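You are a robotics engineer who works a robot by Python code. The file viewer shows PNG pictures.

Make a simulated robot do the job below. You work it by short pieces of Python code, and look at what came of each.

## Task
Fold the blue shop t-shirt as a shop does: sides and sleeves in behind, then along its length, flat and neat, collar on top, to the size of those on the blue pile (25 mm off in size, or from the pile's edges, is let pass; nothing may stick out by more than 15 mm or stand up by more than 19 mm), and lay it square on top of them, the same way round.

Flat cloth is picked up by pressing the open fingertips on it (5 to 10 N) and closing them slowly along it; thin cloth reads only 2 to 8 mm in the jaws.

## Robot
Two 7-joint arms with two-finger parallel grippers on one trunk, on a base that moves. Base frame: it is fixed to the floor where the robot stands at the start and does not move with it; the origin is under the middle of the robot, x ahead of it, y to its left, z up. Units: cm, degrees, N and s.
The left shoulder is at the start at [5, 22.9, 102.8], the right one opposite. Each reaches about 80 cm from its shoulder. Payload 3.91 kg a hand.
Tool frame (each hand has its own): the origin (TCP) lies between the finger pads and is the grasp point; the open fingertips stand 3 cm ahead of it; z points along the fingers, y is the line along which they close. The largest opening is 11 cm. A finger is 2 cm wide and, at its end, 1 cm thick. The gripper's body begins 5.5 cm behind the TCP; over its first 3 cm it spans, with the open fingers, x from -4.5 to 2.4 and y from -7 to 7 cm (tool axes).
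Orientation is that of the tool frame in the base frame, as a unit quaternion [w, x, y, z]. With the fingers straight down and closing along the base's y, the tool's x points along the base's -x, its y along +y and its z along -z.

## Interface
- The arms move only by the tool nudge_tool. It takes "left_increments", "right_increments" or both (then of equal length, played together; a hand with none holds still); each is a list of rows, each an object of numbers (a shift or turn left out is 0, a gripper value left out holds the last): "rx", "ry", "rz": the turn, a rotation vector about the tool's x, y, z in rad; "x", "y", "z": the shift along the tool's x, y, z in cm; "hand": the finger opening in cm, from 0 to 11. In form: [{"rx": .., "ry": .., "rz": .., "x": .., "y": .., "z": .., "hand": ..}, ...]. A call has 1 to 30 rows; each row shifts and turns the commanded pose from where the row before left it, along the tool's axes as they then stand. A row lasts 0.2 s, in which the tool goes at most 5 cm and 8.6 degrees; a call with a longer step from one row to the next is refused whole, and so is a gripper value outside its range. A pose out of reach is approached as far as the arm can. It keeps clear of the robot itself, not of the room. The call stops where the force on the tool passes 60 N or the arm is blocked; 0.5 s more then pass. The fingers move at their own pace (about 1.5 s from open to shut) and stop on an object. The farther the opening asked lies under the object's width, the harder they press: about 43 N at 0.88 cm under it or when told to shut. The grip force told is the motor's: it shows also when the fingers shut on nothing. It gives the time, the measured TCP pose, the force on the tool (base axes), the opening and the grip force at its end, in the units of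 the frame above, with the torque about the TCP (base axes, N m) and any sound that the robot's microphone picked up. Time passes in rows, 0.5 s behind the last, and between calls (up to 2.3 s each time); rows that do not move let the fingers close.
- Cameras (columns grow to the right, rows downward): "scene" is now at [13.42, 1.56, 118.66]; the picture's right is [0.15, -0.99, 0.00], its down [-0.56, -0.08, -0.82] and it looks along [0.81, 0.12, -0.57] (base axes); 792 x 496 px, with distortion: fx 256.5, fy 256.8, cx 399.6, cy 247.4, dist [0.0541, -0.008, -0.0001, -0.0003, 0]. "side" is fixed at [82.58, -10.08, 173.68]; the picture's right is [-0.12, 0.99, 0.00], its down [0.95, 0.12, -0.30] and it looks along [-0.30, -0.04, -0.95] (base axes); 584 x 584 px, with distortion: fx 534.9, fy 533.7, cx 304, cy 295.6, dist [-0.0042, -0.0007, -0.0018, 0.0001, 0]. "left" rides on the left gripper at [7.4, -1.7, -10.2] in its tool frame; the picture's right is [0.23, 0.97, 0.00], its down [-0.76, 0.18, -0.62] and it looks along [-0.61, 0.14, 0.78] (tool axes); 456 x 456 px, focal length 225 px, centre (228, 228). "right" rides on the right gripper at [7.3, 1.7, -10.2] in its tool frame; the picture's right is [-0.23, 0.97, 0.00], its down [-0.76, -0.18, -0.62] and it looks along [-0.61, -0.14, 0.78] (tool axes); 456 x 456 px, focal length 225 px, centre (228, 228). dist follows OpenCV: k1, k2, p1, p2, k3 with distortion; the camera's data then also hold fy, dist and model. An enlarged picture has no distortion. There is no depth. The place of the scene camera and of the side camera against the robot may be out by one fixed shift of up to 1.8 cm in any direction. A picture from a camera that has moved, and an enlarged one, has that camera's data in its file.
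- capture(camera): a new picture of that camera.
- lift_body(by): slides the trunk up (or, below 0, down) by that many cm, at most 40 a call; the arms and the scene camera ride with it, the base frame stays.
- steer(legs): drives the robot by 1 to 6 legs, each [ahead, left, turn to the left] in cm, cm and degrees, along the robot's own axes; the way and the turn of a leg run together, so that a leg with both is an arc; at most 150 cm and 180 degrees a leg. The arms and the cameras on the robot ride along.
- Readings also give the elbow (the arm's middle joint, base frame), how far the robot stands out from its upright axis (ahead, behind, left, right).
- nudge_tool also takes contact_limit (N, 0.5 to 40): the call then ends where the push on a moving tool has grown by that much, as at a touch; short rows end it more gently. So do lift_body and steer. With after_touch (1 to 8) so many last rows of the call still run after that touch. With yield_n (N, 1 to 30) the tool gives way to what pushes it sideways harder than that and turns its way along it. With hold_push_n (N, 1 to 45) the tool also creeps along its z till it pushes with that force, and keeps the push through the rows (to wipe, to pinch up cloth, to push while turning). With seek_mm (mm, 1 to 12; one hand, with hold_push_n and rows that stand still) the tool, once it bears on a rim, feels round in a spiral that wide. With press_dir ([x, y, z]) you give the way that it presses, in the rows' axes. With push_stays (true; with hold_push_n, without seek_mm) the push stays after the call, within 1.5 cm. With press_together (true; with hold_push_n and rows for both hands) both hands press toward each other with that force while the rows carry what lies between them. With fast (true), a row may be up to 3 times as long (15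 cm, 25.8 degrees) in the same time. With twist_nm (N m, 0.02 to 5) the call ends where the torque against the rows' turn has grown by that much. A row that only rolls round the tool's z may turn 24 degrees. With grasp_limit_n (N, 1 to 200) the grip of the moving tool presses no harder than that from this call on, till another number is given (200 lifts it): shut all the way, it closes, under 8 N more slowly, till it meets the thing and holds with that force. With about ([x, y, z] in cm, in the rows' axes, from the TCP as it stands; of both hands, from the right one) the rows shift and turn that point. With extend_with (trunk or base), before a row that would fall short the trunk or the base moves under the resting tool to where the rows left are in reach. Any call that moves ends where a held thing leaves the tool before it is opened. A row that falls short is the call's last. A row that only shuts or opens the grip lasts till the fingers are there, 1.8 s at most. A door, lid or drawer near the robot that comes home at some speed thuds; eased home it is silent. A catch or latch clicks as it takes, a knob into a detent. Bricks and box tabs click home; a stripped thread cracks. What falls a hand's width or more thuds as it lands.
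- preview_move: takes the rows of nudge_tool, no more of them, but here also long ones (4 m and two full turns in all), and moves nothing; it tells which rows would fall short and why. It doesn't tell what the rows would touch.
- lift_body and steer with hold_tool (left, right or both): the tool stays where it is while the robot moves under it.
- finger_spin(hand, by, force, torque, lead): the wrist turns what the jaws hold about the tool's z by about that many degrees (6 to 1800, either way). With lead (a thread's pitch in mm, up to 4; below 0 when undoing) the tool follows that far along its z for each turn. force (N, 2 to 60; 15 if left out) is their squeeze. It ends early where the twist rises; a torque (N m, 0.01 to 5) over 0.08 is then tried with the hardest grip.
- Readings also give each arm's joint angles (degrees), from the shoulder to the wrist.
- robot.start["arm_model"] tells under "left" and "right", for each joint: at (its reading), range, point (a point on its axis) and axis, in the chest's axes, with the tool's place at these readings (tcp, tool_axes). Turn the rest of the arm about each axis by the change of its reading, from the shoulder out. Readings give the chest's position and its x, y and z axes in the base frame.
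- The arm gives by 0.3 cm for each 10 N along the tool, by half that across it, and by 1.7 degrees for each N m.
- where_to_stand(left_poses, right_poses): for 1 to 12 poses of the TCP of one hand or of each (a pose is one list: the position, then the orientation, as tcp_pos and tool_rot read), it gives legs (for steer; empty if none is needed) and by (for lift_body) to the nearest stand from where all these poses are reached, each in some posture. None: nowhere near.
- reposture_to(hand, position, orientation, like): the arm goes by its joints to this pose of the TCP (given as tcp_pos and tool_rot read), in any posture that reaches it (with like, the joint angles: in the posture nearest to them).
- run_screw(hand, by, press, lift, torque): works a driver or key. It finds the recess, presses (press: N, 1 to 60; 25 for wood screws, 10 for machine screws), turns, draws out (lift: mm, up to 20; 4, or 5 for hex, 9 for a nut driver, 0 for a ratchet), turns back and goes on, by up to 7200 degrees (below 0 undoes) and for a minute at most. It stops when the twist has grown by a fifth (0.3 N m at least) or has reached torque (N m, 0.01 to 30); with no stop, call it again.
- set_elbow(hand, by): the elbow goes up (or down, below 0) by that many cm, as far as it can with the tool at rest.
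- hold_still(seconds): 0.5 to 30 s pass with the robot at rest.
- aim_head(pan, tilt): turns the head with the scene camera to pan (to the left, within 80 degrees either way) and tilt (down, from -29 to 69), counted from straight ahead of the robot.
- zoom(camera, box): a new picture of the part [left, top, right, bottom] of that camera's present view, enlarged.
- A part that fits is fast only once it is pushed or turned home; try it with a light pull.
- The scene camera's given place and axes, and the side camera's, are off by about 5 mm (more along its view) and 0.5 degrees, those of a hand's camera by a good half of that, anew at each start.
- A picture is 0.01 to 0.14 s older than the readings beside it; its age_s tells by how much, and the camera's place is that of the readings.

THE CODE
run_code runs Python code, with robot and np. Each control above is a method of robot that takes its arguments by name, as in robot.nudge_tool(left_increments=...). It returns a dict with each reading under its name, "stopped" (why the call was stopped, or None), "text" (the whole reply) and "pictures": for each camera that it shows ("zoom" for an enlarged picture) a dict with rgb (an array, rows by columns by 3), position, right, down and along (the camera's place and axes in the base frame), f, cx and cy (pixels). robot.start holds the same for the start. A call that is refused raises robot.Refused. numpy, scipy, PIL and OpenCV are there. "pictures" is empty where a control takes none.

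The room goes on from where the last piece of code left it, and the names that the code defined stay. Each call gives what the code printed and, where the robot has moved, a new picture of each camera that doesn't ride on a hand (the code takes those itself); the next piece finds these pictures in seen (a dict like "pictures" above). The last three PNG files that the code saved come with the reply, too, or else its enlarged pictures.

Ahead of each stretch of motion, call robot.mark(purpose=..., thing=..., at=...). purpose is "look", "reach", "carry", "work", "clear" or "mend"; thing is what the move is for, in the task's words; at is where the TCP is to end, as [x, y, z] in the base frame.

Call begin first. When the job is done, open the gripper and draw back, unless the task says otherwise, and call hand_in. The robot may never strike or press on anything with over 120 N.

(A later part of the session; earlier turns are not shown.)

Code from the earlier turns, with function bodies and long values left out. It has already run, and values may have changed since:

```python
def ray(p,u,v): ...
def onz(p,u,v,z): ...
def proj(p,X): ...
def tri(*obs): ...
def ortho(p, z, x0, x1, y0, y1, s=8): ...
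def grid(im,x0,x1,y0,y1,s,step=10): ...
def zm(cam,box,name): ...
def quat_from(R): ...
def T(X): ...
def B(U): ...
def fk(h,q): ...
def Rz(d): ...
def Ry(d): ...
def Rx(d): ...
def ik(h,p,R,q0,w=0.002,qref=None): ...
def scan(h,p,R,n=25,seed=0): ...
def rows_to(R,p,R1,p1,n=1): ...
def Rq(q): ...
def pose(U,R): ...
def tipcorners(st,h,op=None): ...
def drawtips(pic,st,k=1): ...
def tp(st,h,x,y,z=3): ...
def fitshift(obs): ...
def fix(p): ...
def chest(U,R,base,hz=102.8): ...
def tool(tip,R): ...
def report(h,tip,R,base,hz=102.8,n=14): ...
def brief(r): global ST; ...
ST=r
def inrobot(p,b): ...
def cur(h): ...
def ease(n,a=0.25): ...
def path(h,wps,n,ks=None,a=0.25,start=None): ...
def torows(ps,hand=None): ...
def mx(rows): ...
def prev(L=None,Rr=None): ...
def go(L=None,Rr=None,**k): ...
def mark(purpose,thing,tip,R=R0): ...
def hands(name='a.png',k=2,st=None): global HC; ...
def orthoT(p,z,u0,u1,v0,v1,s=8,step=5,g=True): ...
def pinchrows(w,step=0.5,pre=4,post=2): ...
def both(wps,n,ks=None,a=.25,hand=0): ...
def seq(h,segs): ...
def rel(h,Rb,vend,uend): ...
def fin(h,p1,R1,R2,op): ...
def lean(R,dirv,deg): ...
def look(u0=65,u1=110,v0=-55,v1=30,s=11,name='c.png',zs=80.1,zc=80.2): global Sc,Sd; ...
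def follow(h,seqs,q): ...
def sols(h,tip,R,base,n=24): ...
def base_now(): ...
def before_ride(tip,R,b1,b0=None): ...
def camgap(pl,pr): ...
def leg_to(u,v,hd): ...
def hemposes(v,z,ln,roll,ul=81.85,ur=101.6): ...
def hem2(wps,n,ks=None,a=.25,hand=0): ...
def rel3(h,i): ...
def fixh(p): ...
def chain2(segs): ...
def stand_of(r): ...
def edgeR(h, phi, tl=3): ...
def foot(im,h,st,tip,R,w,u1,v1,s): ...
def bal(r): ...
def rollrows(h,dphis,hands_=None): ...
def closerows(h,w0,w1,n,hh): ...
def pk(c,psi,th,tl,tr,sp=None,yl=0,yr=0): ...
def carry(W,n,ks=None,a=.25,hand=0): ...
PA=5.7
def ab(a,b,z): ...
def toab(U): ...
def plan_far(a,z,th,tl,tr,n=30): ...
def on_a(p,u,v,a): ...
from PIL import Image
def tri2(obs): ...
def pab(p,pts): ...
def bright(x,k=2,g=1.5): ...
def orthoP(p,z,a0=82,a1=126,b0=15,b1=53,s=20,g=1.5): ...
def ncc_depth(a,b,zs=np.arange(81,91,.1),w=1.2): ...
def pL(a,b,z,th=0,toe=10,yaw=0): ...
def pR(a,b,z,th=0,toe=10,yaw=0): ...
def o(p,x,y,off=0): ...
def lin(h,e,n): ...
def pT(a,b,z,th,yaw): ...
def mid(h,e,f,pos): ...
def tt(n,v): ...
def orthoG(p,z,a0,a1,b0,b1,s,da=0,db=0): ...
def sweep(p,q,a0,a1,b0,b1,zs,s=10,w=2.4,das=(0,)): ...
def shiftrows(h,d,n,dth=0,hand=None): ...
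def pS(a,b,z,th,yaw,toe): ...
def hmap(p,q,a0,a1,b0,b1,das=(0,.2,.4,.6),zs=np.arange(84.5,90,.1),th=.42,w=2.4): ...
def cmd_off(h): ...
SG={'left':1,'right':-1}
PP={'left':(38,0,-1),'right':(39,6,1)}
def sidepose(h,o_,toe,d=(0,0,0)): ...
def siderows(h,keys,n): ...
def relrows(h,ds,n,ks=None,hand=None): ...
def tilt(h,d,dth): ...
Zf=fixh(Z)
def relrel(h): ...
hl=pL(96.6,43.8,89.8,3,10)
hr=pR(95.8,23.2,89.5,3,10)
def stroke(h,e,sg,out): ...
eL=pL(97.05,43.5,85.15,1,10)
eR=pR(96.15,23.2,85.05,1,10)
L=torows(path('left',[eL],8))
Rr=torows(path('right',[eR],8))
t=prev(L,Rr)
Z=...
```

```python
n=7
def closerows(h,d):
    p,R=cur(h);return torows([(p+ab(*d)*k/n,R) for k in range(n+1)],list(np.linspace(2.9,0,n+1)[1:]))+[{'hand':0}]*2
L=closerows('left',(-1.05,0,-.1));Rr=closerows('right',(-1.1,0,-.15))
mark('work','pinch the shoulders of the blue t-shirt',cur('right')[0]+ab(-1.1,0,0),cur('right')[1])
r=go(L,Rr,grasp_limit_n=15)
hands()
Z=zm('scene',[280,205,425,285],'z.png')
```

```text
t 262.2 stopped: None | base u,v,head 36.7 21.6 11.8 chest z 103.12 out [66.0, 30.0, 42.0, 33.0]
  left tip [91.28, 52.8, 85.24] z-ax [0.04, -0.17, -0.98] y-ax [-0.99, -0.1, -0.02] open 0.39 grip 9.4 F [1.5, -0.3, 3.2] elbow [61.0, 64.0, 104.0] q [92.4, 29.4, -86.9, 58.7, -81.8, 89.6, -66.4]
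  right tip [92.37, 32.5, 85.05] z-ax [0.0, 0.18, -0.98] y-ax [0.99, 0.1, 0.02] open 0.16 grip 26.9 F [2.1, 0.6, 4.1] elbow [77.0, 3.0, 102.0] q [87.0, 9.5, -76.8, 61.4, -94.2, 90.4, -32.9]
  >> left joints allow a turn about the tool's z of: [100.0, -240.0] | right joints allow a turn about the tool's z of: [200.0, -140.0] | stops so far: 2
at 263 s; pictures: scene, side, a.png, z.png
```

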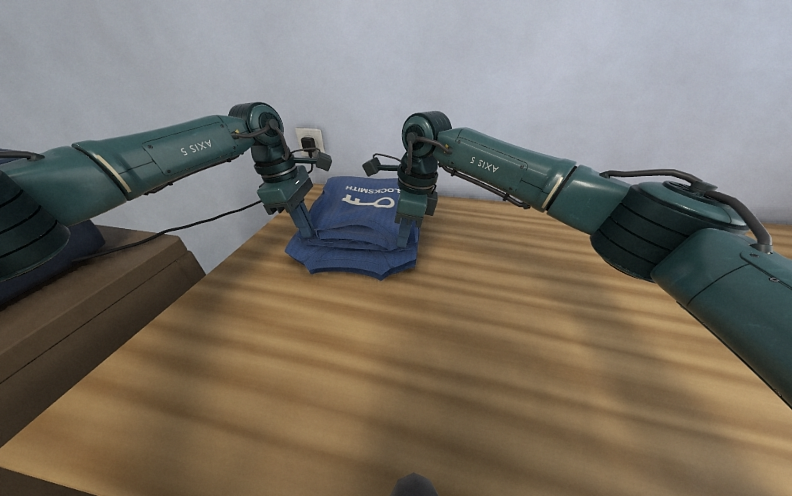

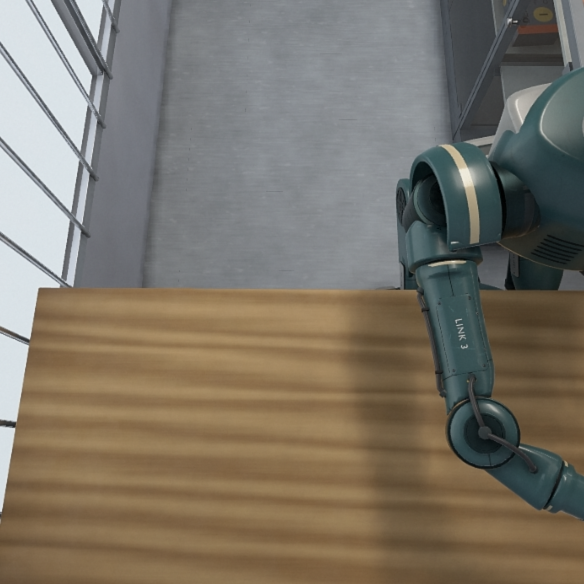

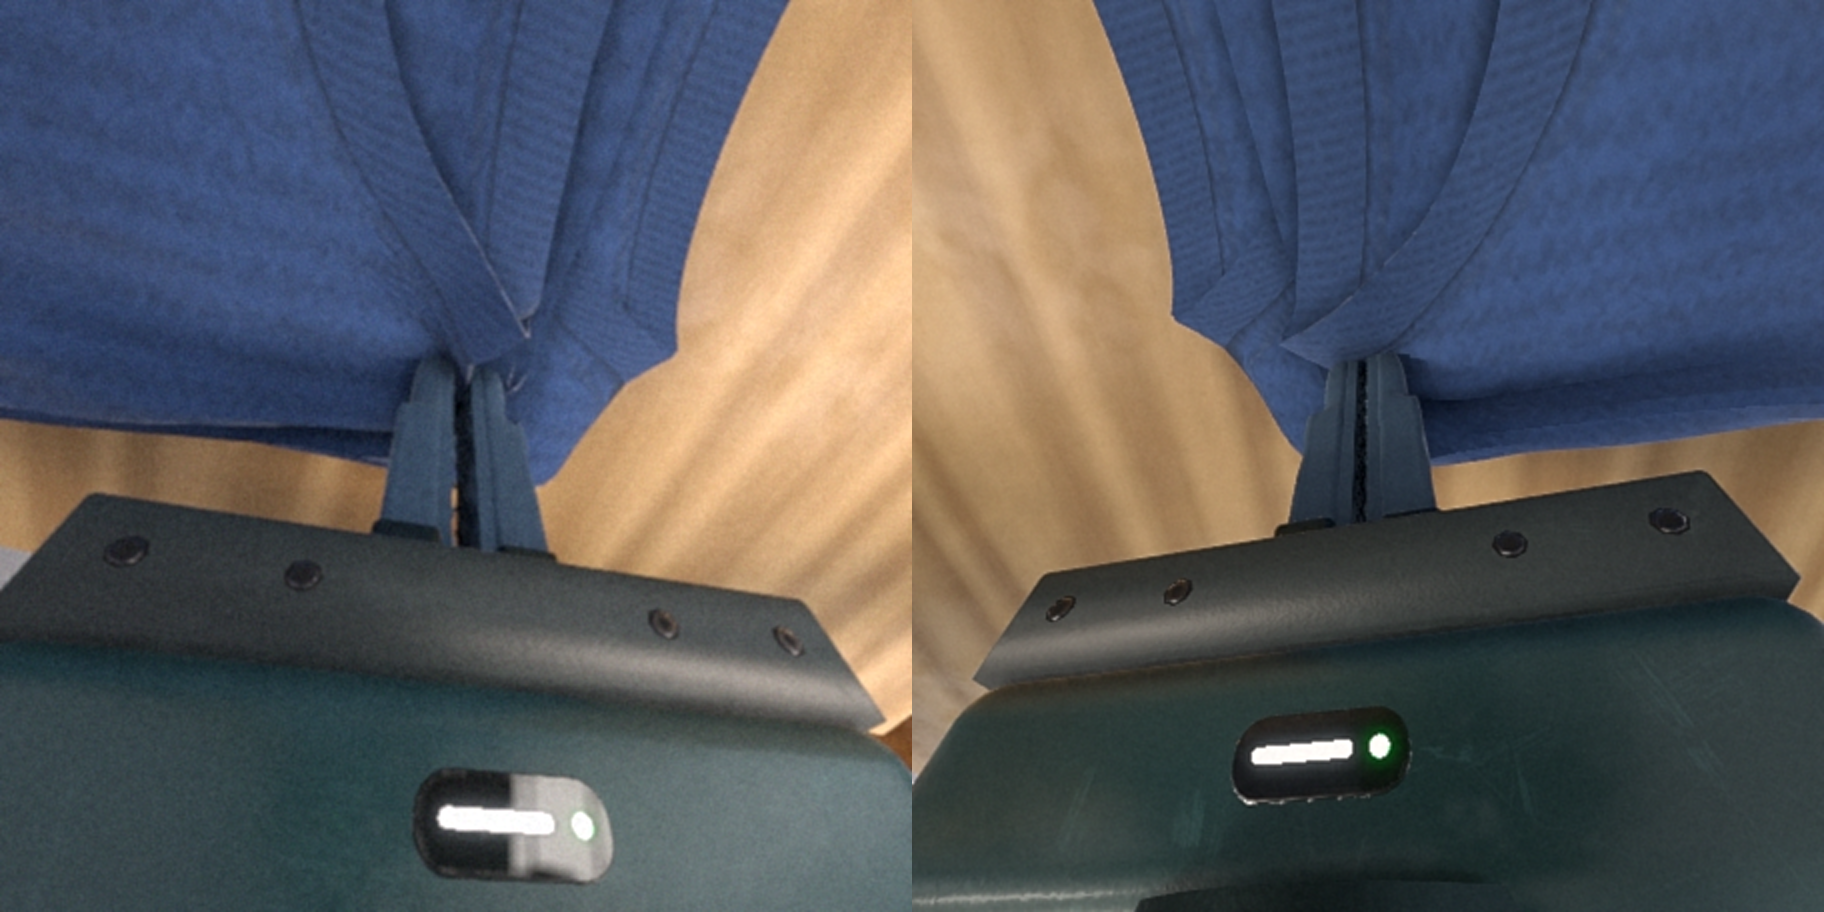

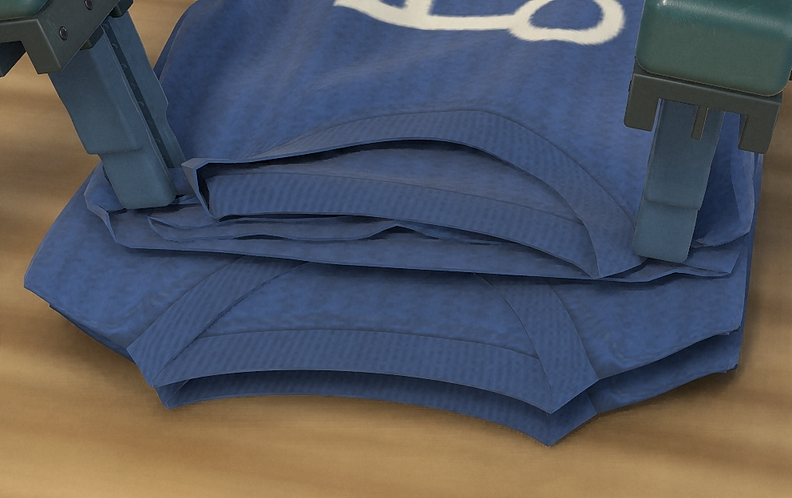

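```python
W=[(pL(95.3,43.7,86.9,12,10),pR(94.5,23.2,86.7,12,10)),(pL(92.4,44.2,86.5,40,11),pR(92.0,23.3,86.4,40,11))]
L,Rr=carry(W,11,[0,.35,1])
t=prev(L,Rr)
if 'every row' in t:
    mark('work','draw the shoulders of the blue t-shirt flat',*W[-1][1])
    r=go(L,Rr)
    hands()
    Z=zm('scene',[260,150,460,300],'z.png');Image.fromarray(bright(Z['rgb'],2,1.3)).save('z.png')
    Image.fromarray(np.hstack([orthoP(HC['left'],86,a1=112,s=22),orthoP(HC['right'],86,a1=112,s=22)])).save('c.png')
```

```text
camgap 9.0 span 20.3..20.9
L 11 (np.float64(0.85), np.float64(5.2))
R 11 (np.float64(0.76), np.float64(5.2))
every row is in reach
t 266.0 stopped: None | base u,v,head 36.7 21.6 11.8 chest z 103.21 out [58.0, 30.0, 55.0, 37.0]
  left tip [87.6, 53.07, 86.37] z-ax [0.64, -0.13, -0.76] y-ax [-0.77, -0.08, -0.64] open 0.34 grip 14.6 F [1.0, -0.2, 0.0] elbow [49.0, 73.0, 103.0] q [88.0, 58.7, -87.9, 109.7, -112.5, 55.2, -42.5]
  right tip [89.09, 32.43, 86.2] z-ax [0.61, 0.25, -0.76] y-ax [0.77, 0.08, 0.64] open 0.16 grip 26.8 F [0.1, 0.1, -0.2] elbow [77.0, -3.0, 102.0] q [87.4, 21.2, -87.9, 105.6, -131.7, 80.7, -0.8]
  >> left joints allow a turn about the tool's z of: [130.0, -220.0] | right joints allow a turn about the tool's z of: [200.0, -200.0] | stops so far: 2
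at 267 s; pictures: scene, side, a.png, z.png, c.png
```

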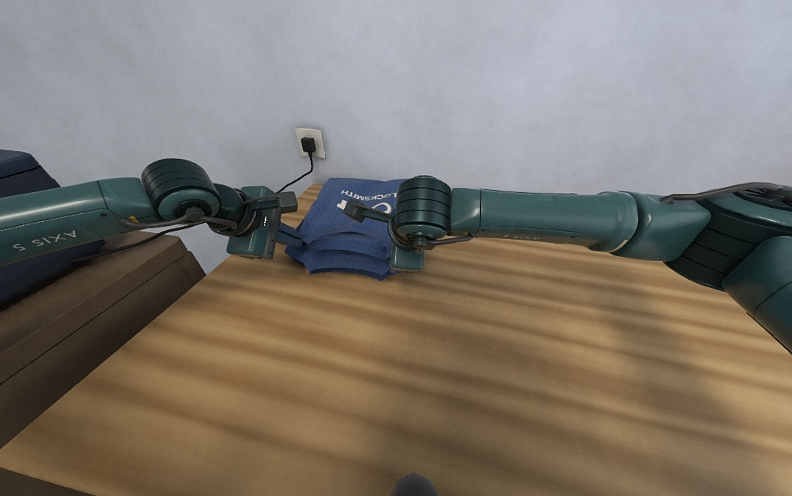

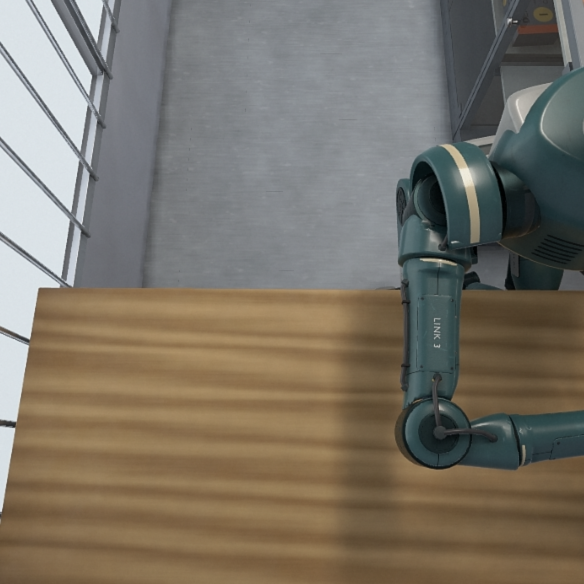

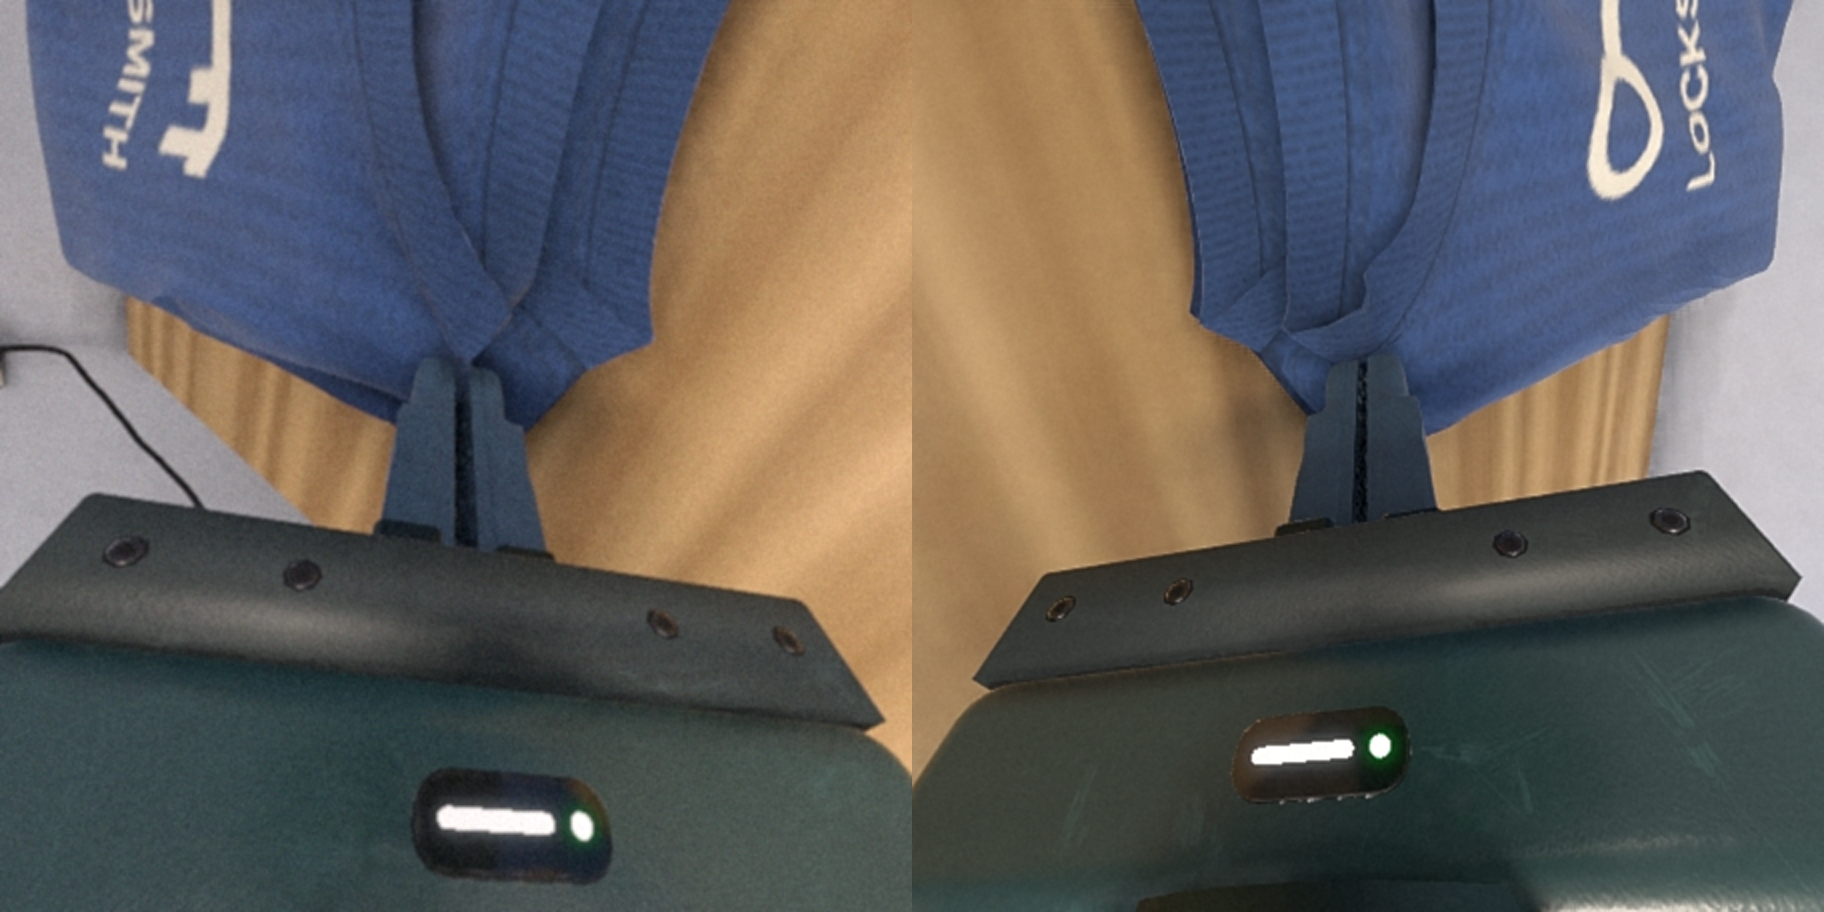

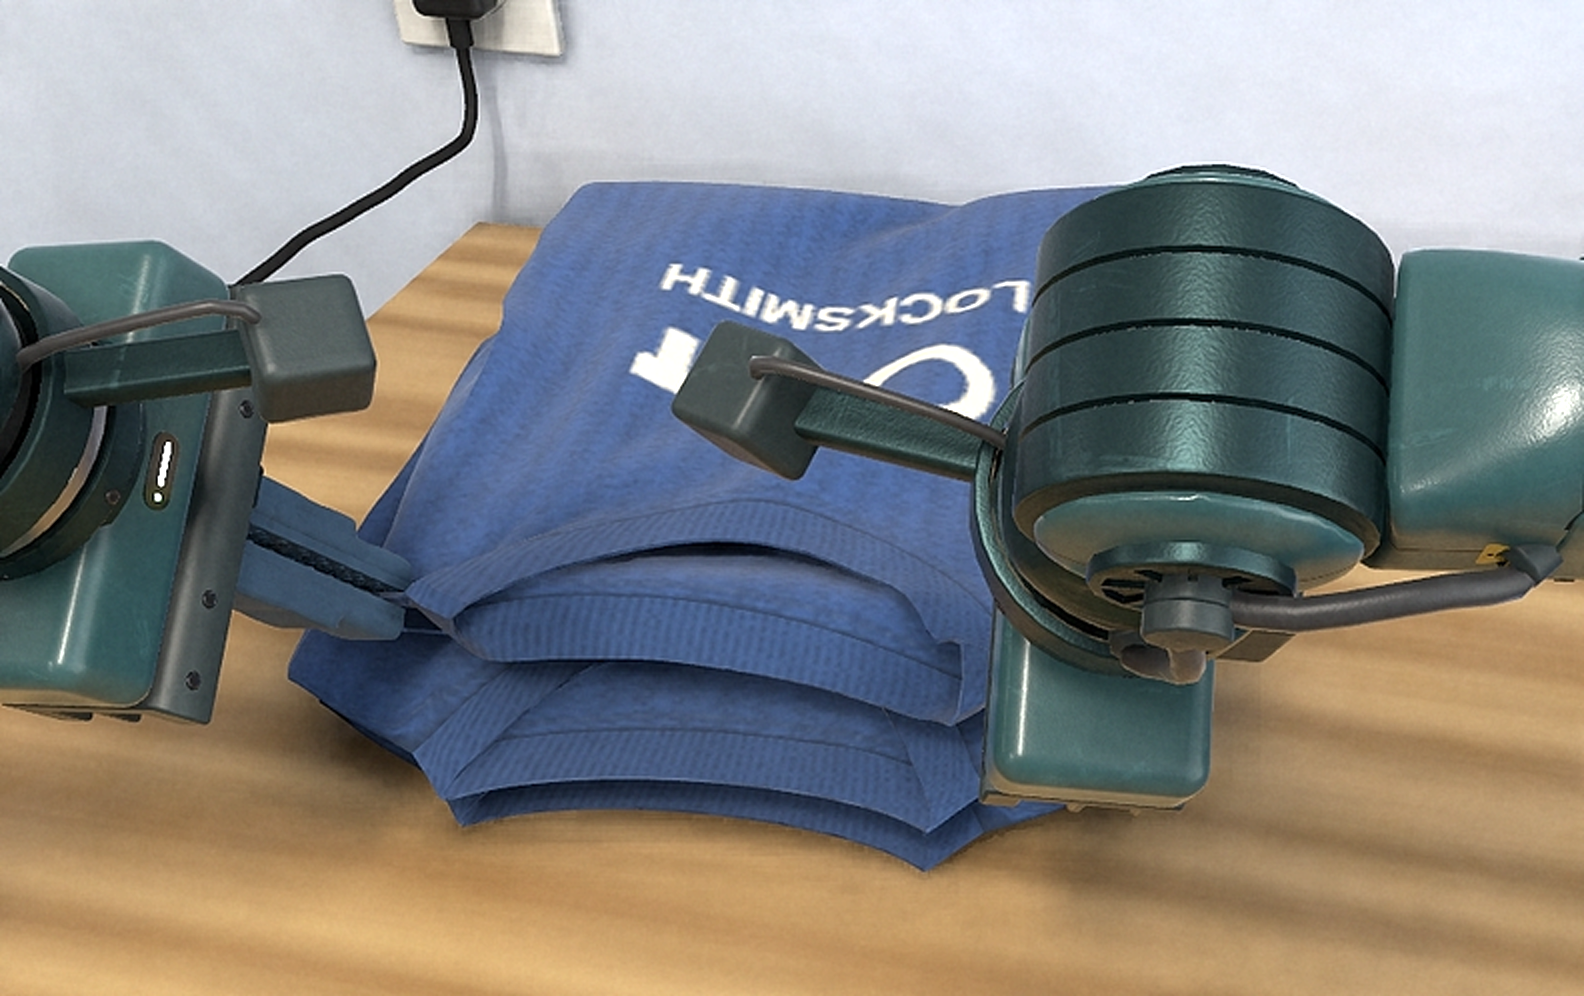

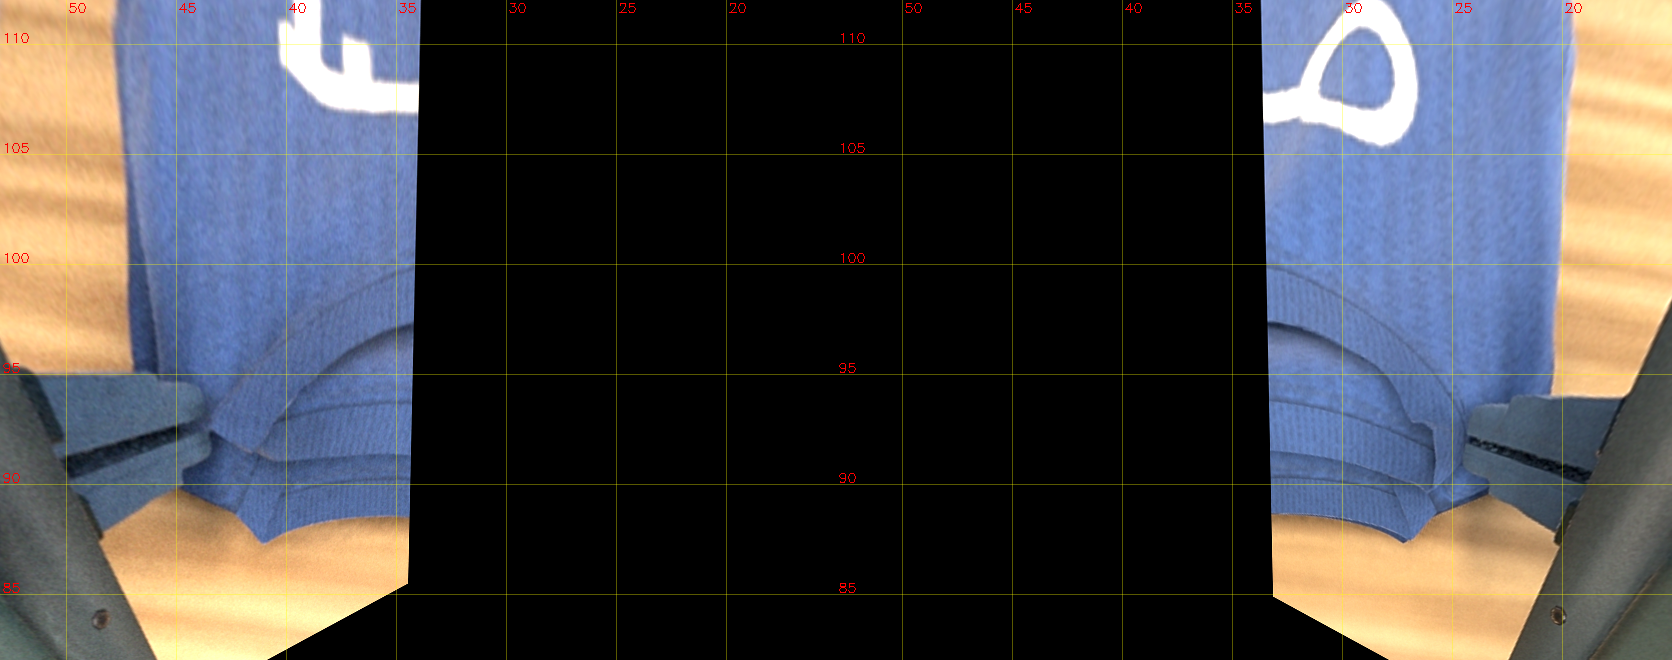

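```python
W0=[(pL(91.2,44.4,86.1,44,11),pR(91.1,23.3,86.0,44,11))]
pl0=path('left',[W0[0][0]],4);pr0=path('right',[W0[0][1]],4)
W=[(pL(88.9,44.6,86.05,46,12),pR(88.8,23.3,86.0,46,12)),(pL(85.8,44.6,88.2,44,12),pR(85.6,23.3,88.0,44,12))]
L1=torows(pl0);R1=torows(pr0)
L2=[{'hand':1.6}]+torows(path('left',[w[0] for w in W],11,[0,.45,1],start=pl0[-1]),1.6)
R2=[{'hand':1.6}]+torows(path('right',[w[1] for w in W],11,[0,.45,1],start=pr0[-1]),1.6)
t=prev(L1+L2,R1+R2)
if 'every row' in t:
    mark('work','draw the shoulders of the blue t-shirt flat and let go',*W[-1][1])
    r=go(L1+L2,R1+R2)
    hands()
    Z=zm('scene',[260,150,460,300],'z.png');Image.fromarray(bright(Z['rgb'],2,1.3)).save('z.png')
    Image.fromarray(np.hstack([orthoP(HC['left'],85,a1=112,s=22),orthoP(HC['right'],85,a1=112,s=22)])).save('c.png')
```

```text
L 16 (np.float64(0.87), np.float64(1.5))
R 16 (np.float64(0.87), np.float64(1.4))
every row is in reach
t 273.5 stopped: None | base u,v,head 36.7 21.6 11.8 chest z 103.21 out [51.0, 30.0, 58.0, 37.0]
  left tip [80.9, 52.92, 88.22] z-ax [0.7, -0.14, -0.7] y-ax [-0.71, -0.08, -0.7] open 1.61 grip 0.0 F [0.4, 0.1, 0.2] elbow [42.0, 75.0, 103.0] q [86.6, 71.3, -85.5, 127.0, -118.6, 54.5, -36.0]
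  right tip [82.86, 31.66, 88.07] z-ax [0.66, 0.28, -0.7] y-ax [0.71, 0.07, 0.7] open 1.56 grip 0.1 F [0.1, -0.5, -0.1] elbow [77.0, -3.0, 102.0] q [88.2, 21.3, -87.8, 120.0, -136.0, 89.9, 8.8]
  >> left joints allow a turn about the tool's z of: [140.0, -210.0] | right joints allow a turn about the tool's z of: [190.0, -230.0] | stops so far: 2
at 274 s; pictures: scene, side, a.png, z.png, c.png
```

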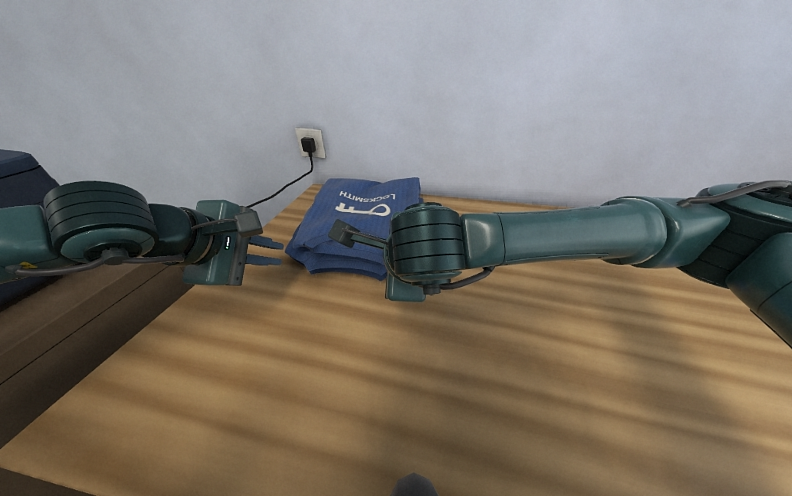

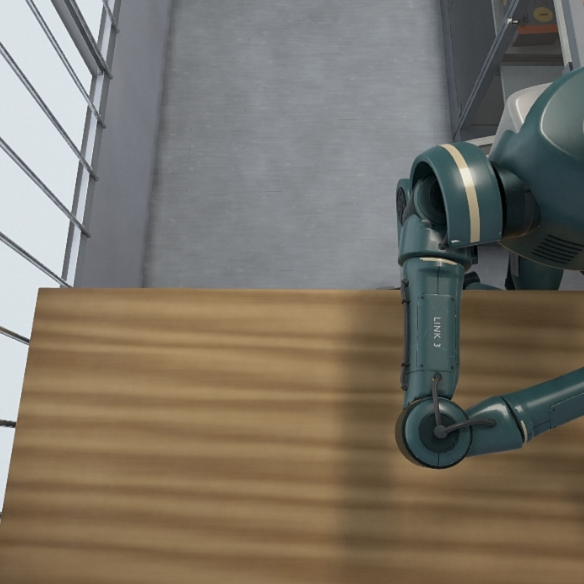

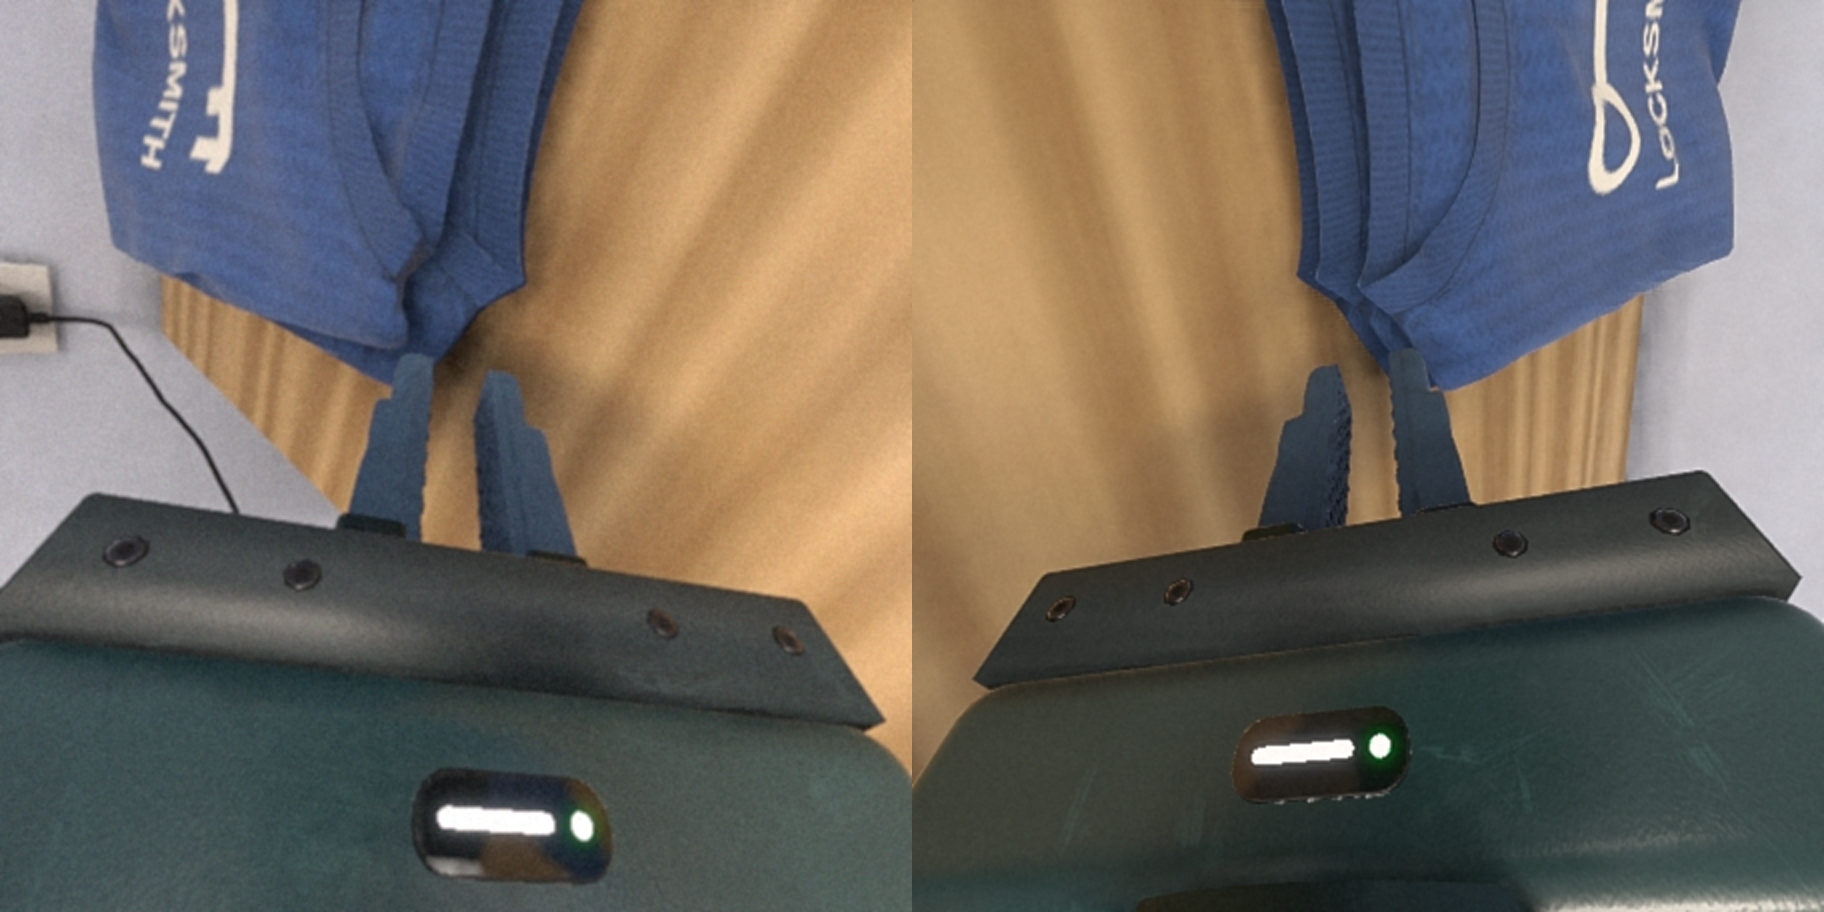

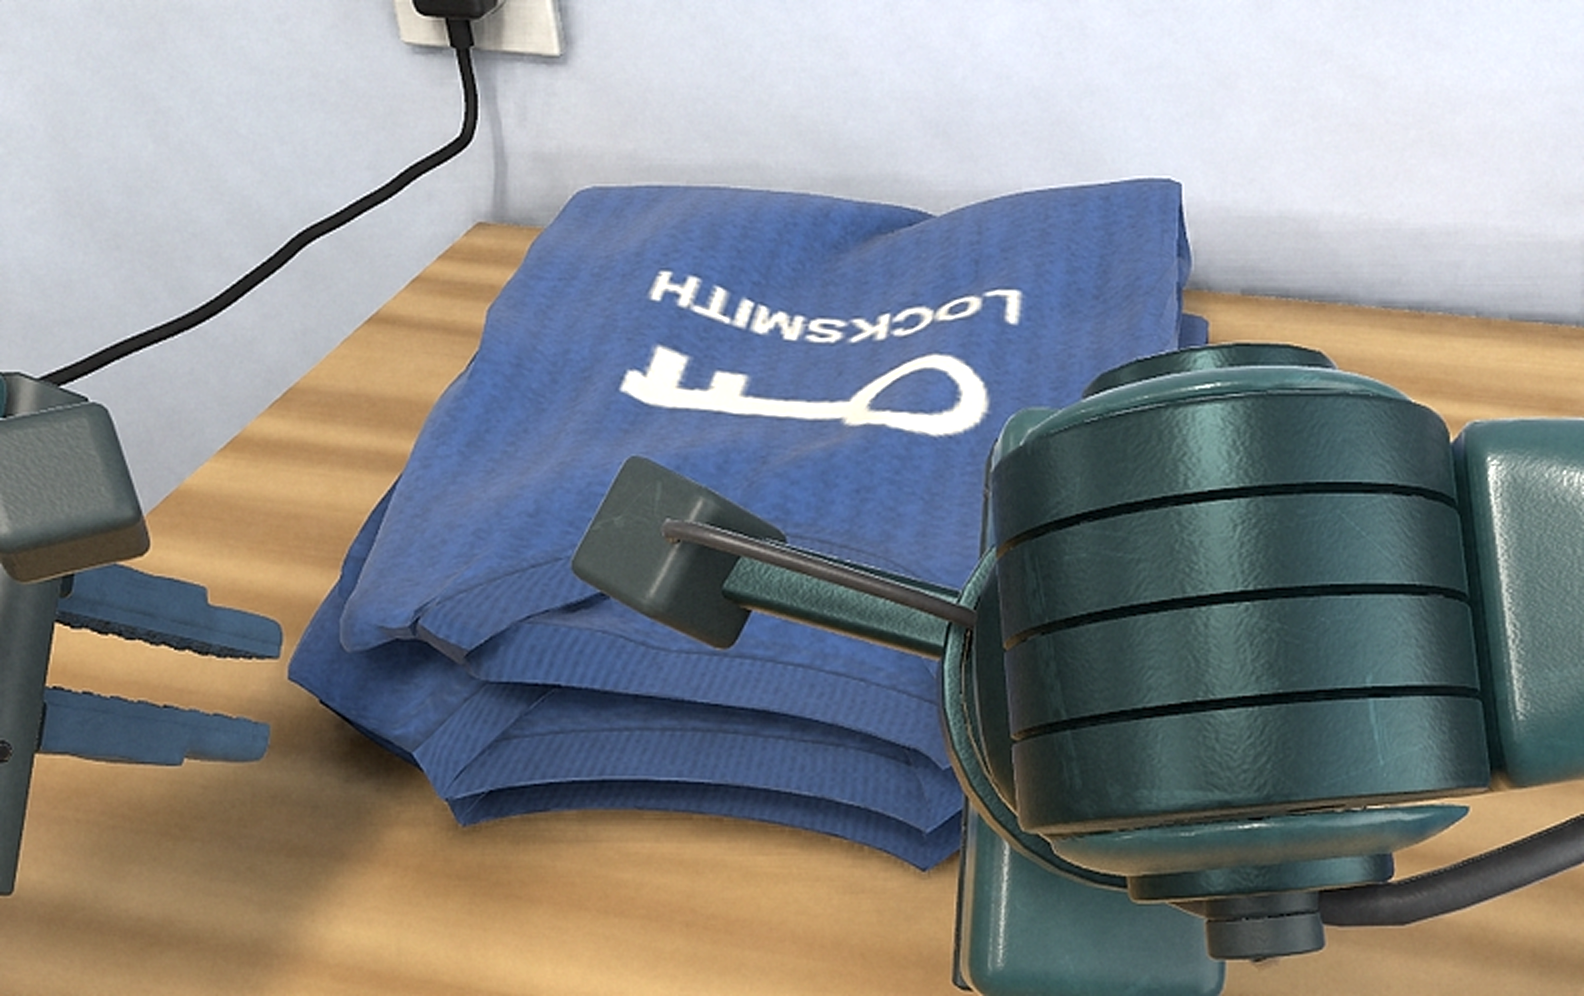

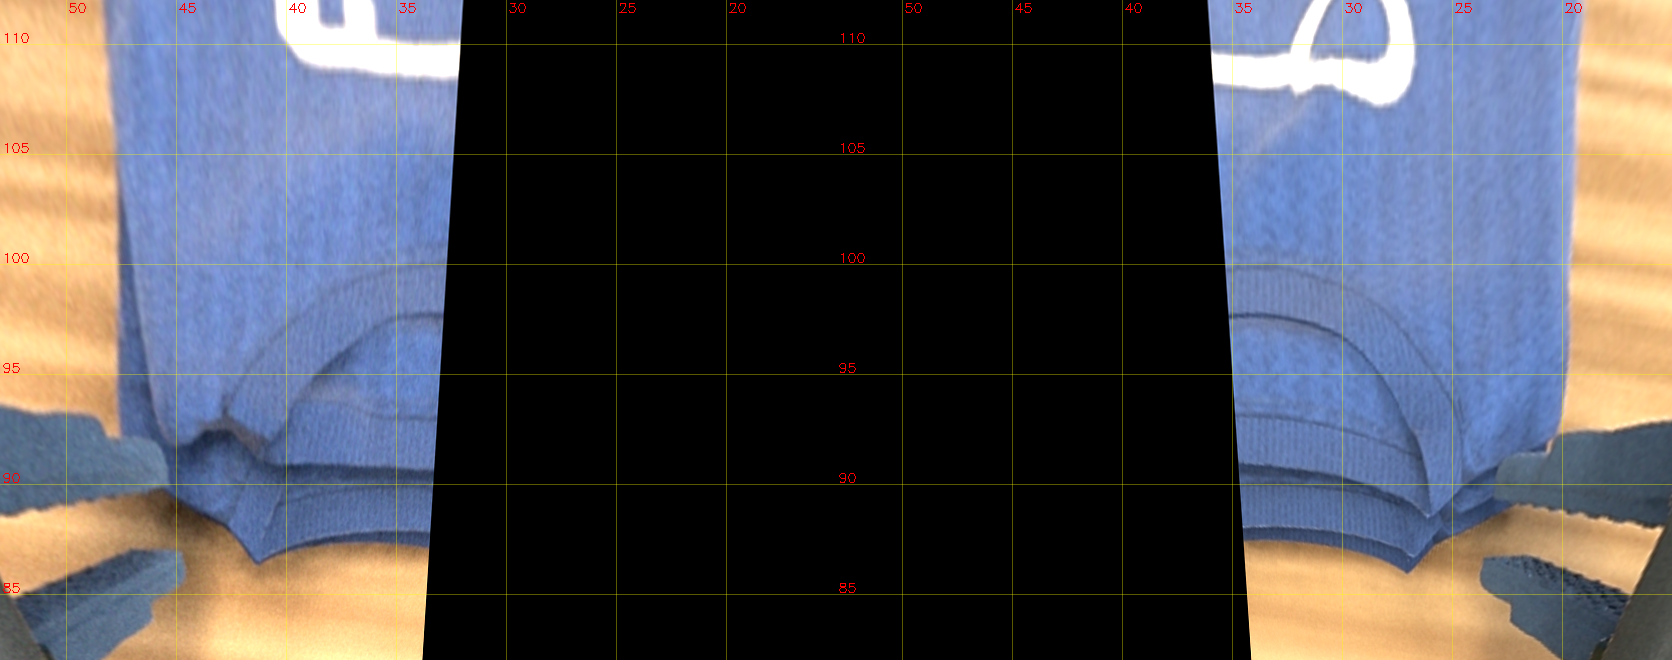

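```python
ZL=zm('left',[160,70,280,190],'zl.png');ZR=zm('right',[175,80,295,200],'zr.png')
Z3=zm('scene',[290,228,350,268],'z3.png');Z3f=fixh(Z3)
Image.fromarray(np.hstack([bright(ZL['rgb']),bright(ZR['rgb'])])).save('b.png')
Image.fromarray(bright(Z3['rgb'])).save('z3.png')
```

```text
at 274 s; pictures: zr.png, b.png, z3.png
```

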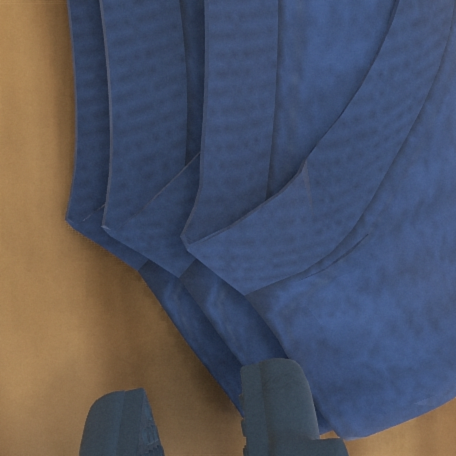

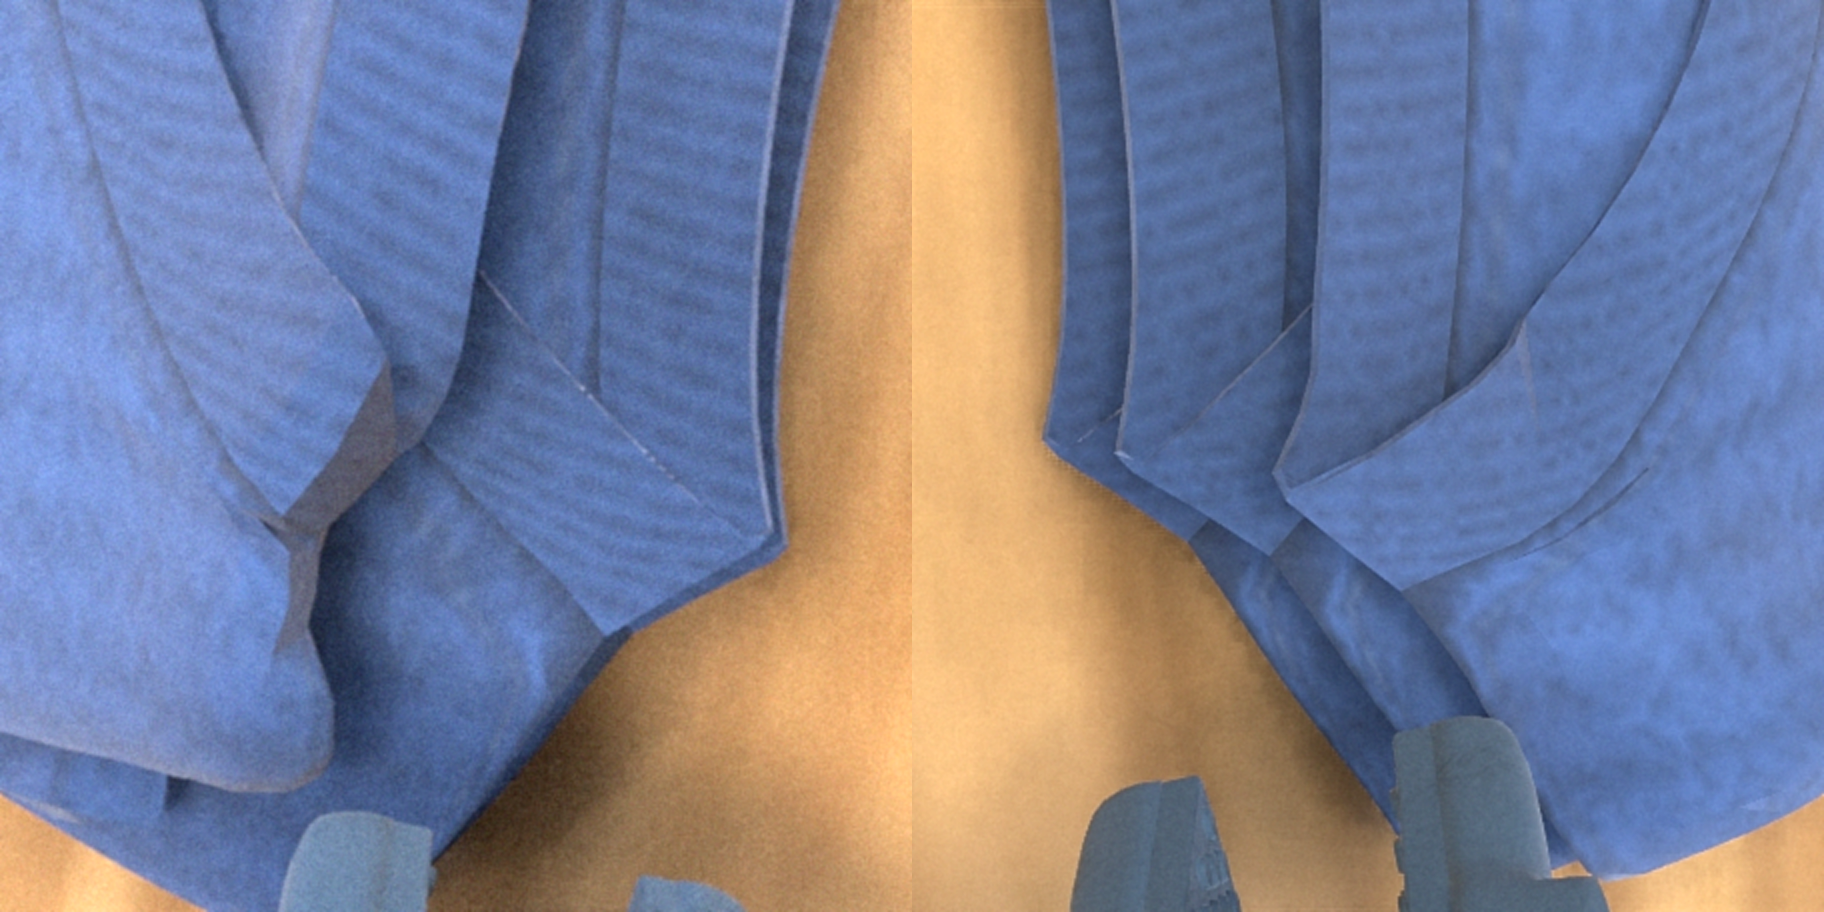

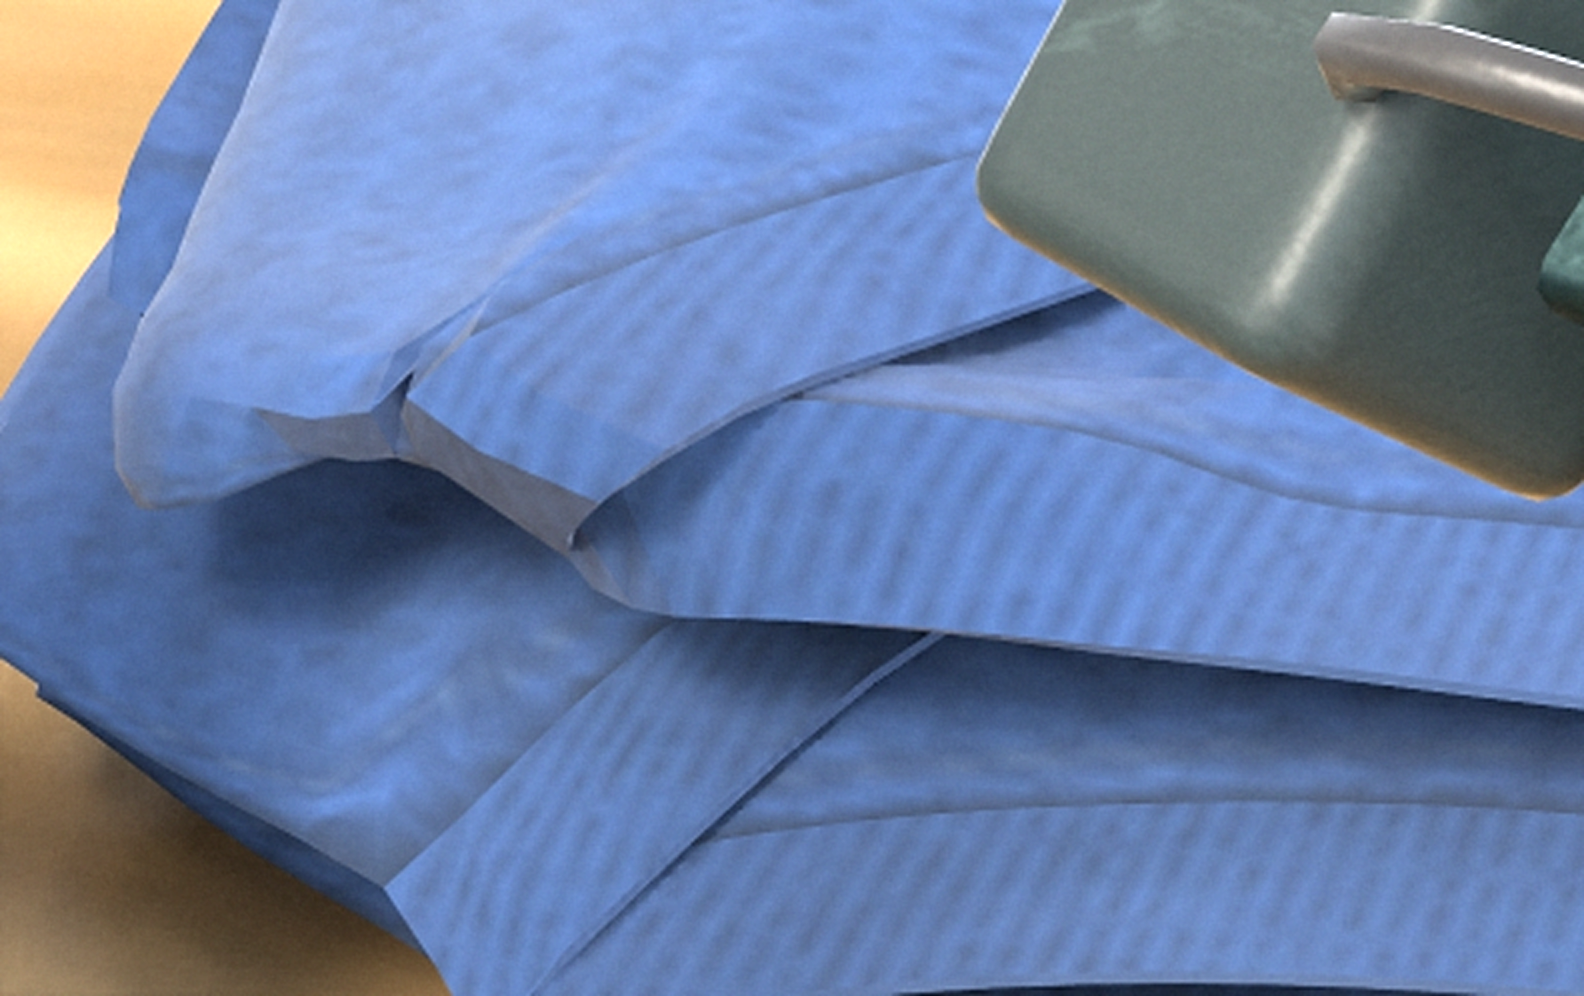

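```python
for nm,v in {'band fold in':[o(ZL,386,362),o(Z3f,597,503)],'band fold out':[o(ZL,285,515),o(Z3f,408,398)],'back bend':[o(ZL,440,415),o(Z3f,640,610)],'corner':[o(ZL,315,778),o(Z3f,145,505)],'sh':[o(ZL,275,655),o(Z3f,255,408)],'pile band':[o(ZL,608,635),o(Z3f,386,888)],'hem corner':[o(ZL,165,810),o(Z3f,112,300)]}.items(): print(nm,tri2(v))
# back collar edge: intersect the left camera's and the scene camera's planes through it
def line_hit(p,pt,q,e1,e2):
    o1,d1=ray(*o(p,*pt));o2,da=ray(*o(q,*e1));_,db=ray(*o(q,*e2));n=np.cross(da,db)
    return np.round(toab(T(o1+d1*((o2-o1)@n)/(d1@n))),2)
print('back edge',line_hit(ZL,(490,190),Z3f,(680,617),(1500,700)),line_hit(ZL,(526,10),Z3f,(680,617),(1500,700)))
print('pile edge',line_hit(ZL,(790,10),Z3f,(1000,990),(1560,982)))
```

```text
band fold in ([89.9, 40.7, 86.6], [0.26, 0.26])
band fold out ([90.2, 42.3, 87.3], [0.26, 0.26])
back bend ([91.0, 41.2, 84.6], [0.27, 0.27])
corner ([91.1, 45.3, 85.4], [0.32, 0.32])
sh ([90.4, 43.7, 87.0], [0.27, 0.27])
pile band ([89.5, 43.1, 82.7], [0.31, 0.31])
hem corner ([92.5, 46.1, 86.3], [0.27, 0.27])
back edge [95.41 38.48 80.22] [95.81 36.31 79.78]
pile edge [91.19 36.13 80.33]
at 274 s; pictures: none, as the robot has not moved
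```

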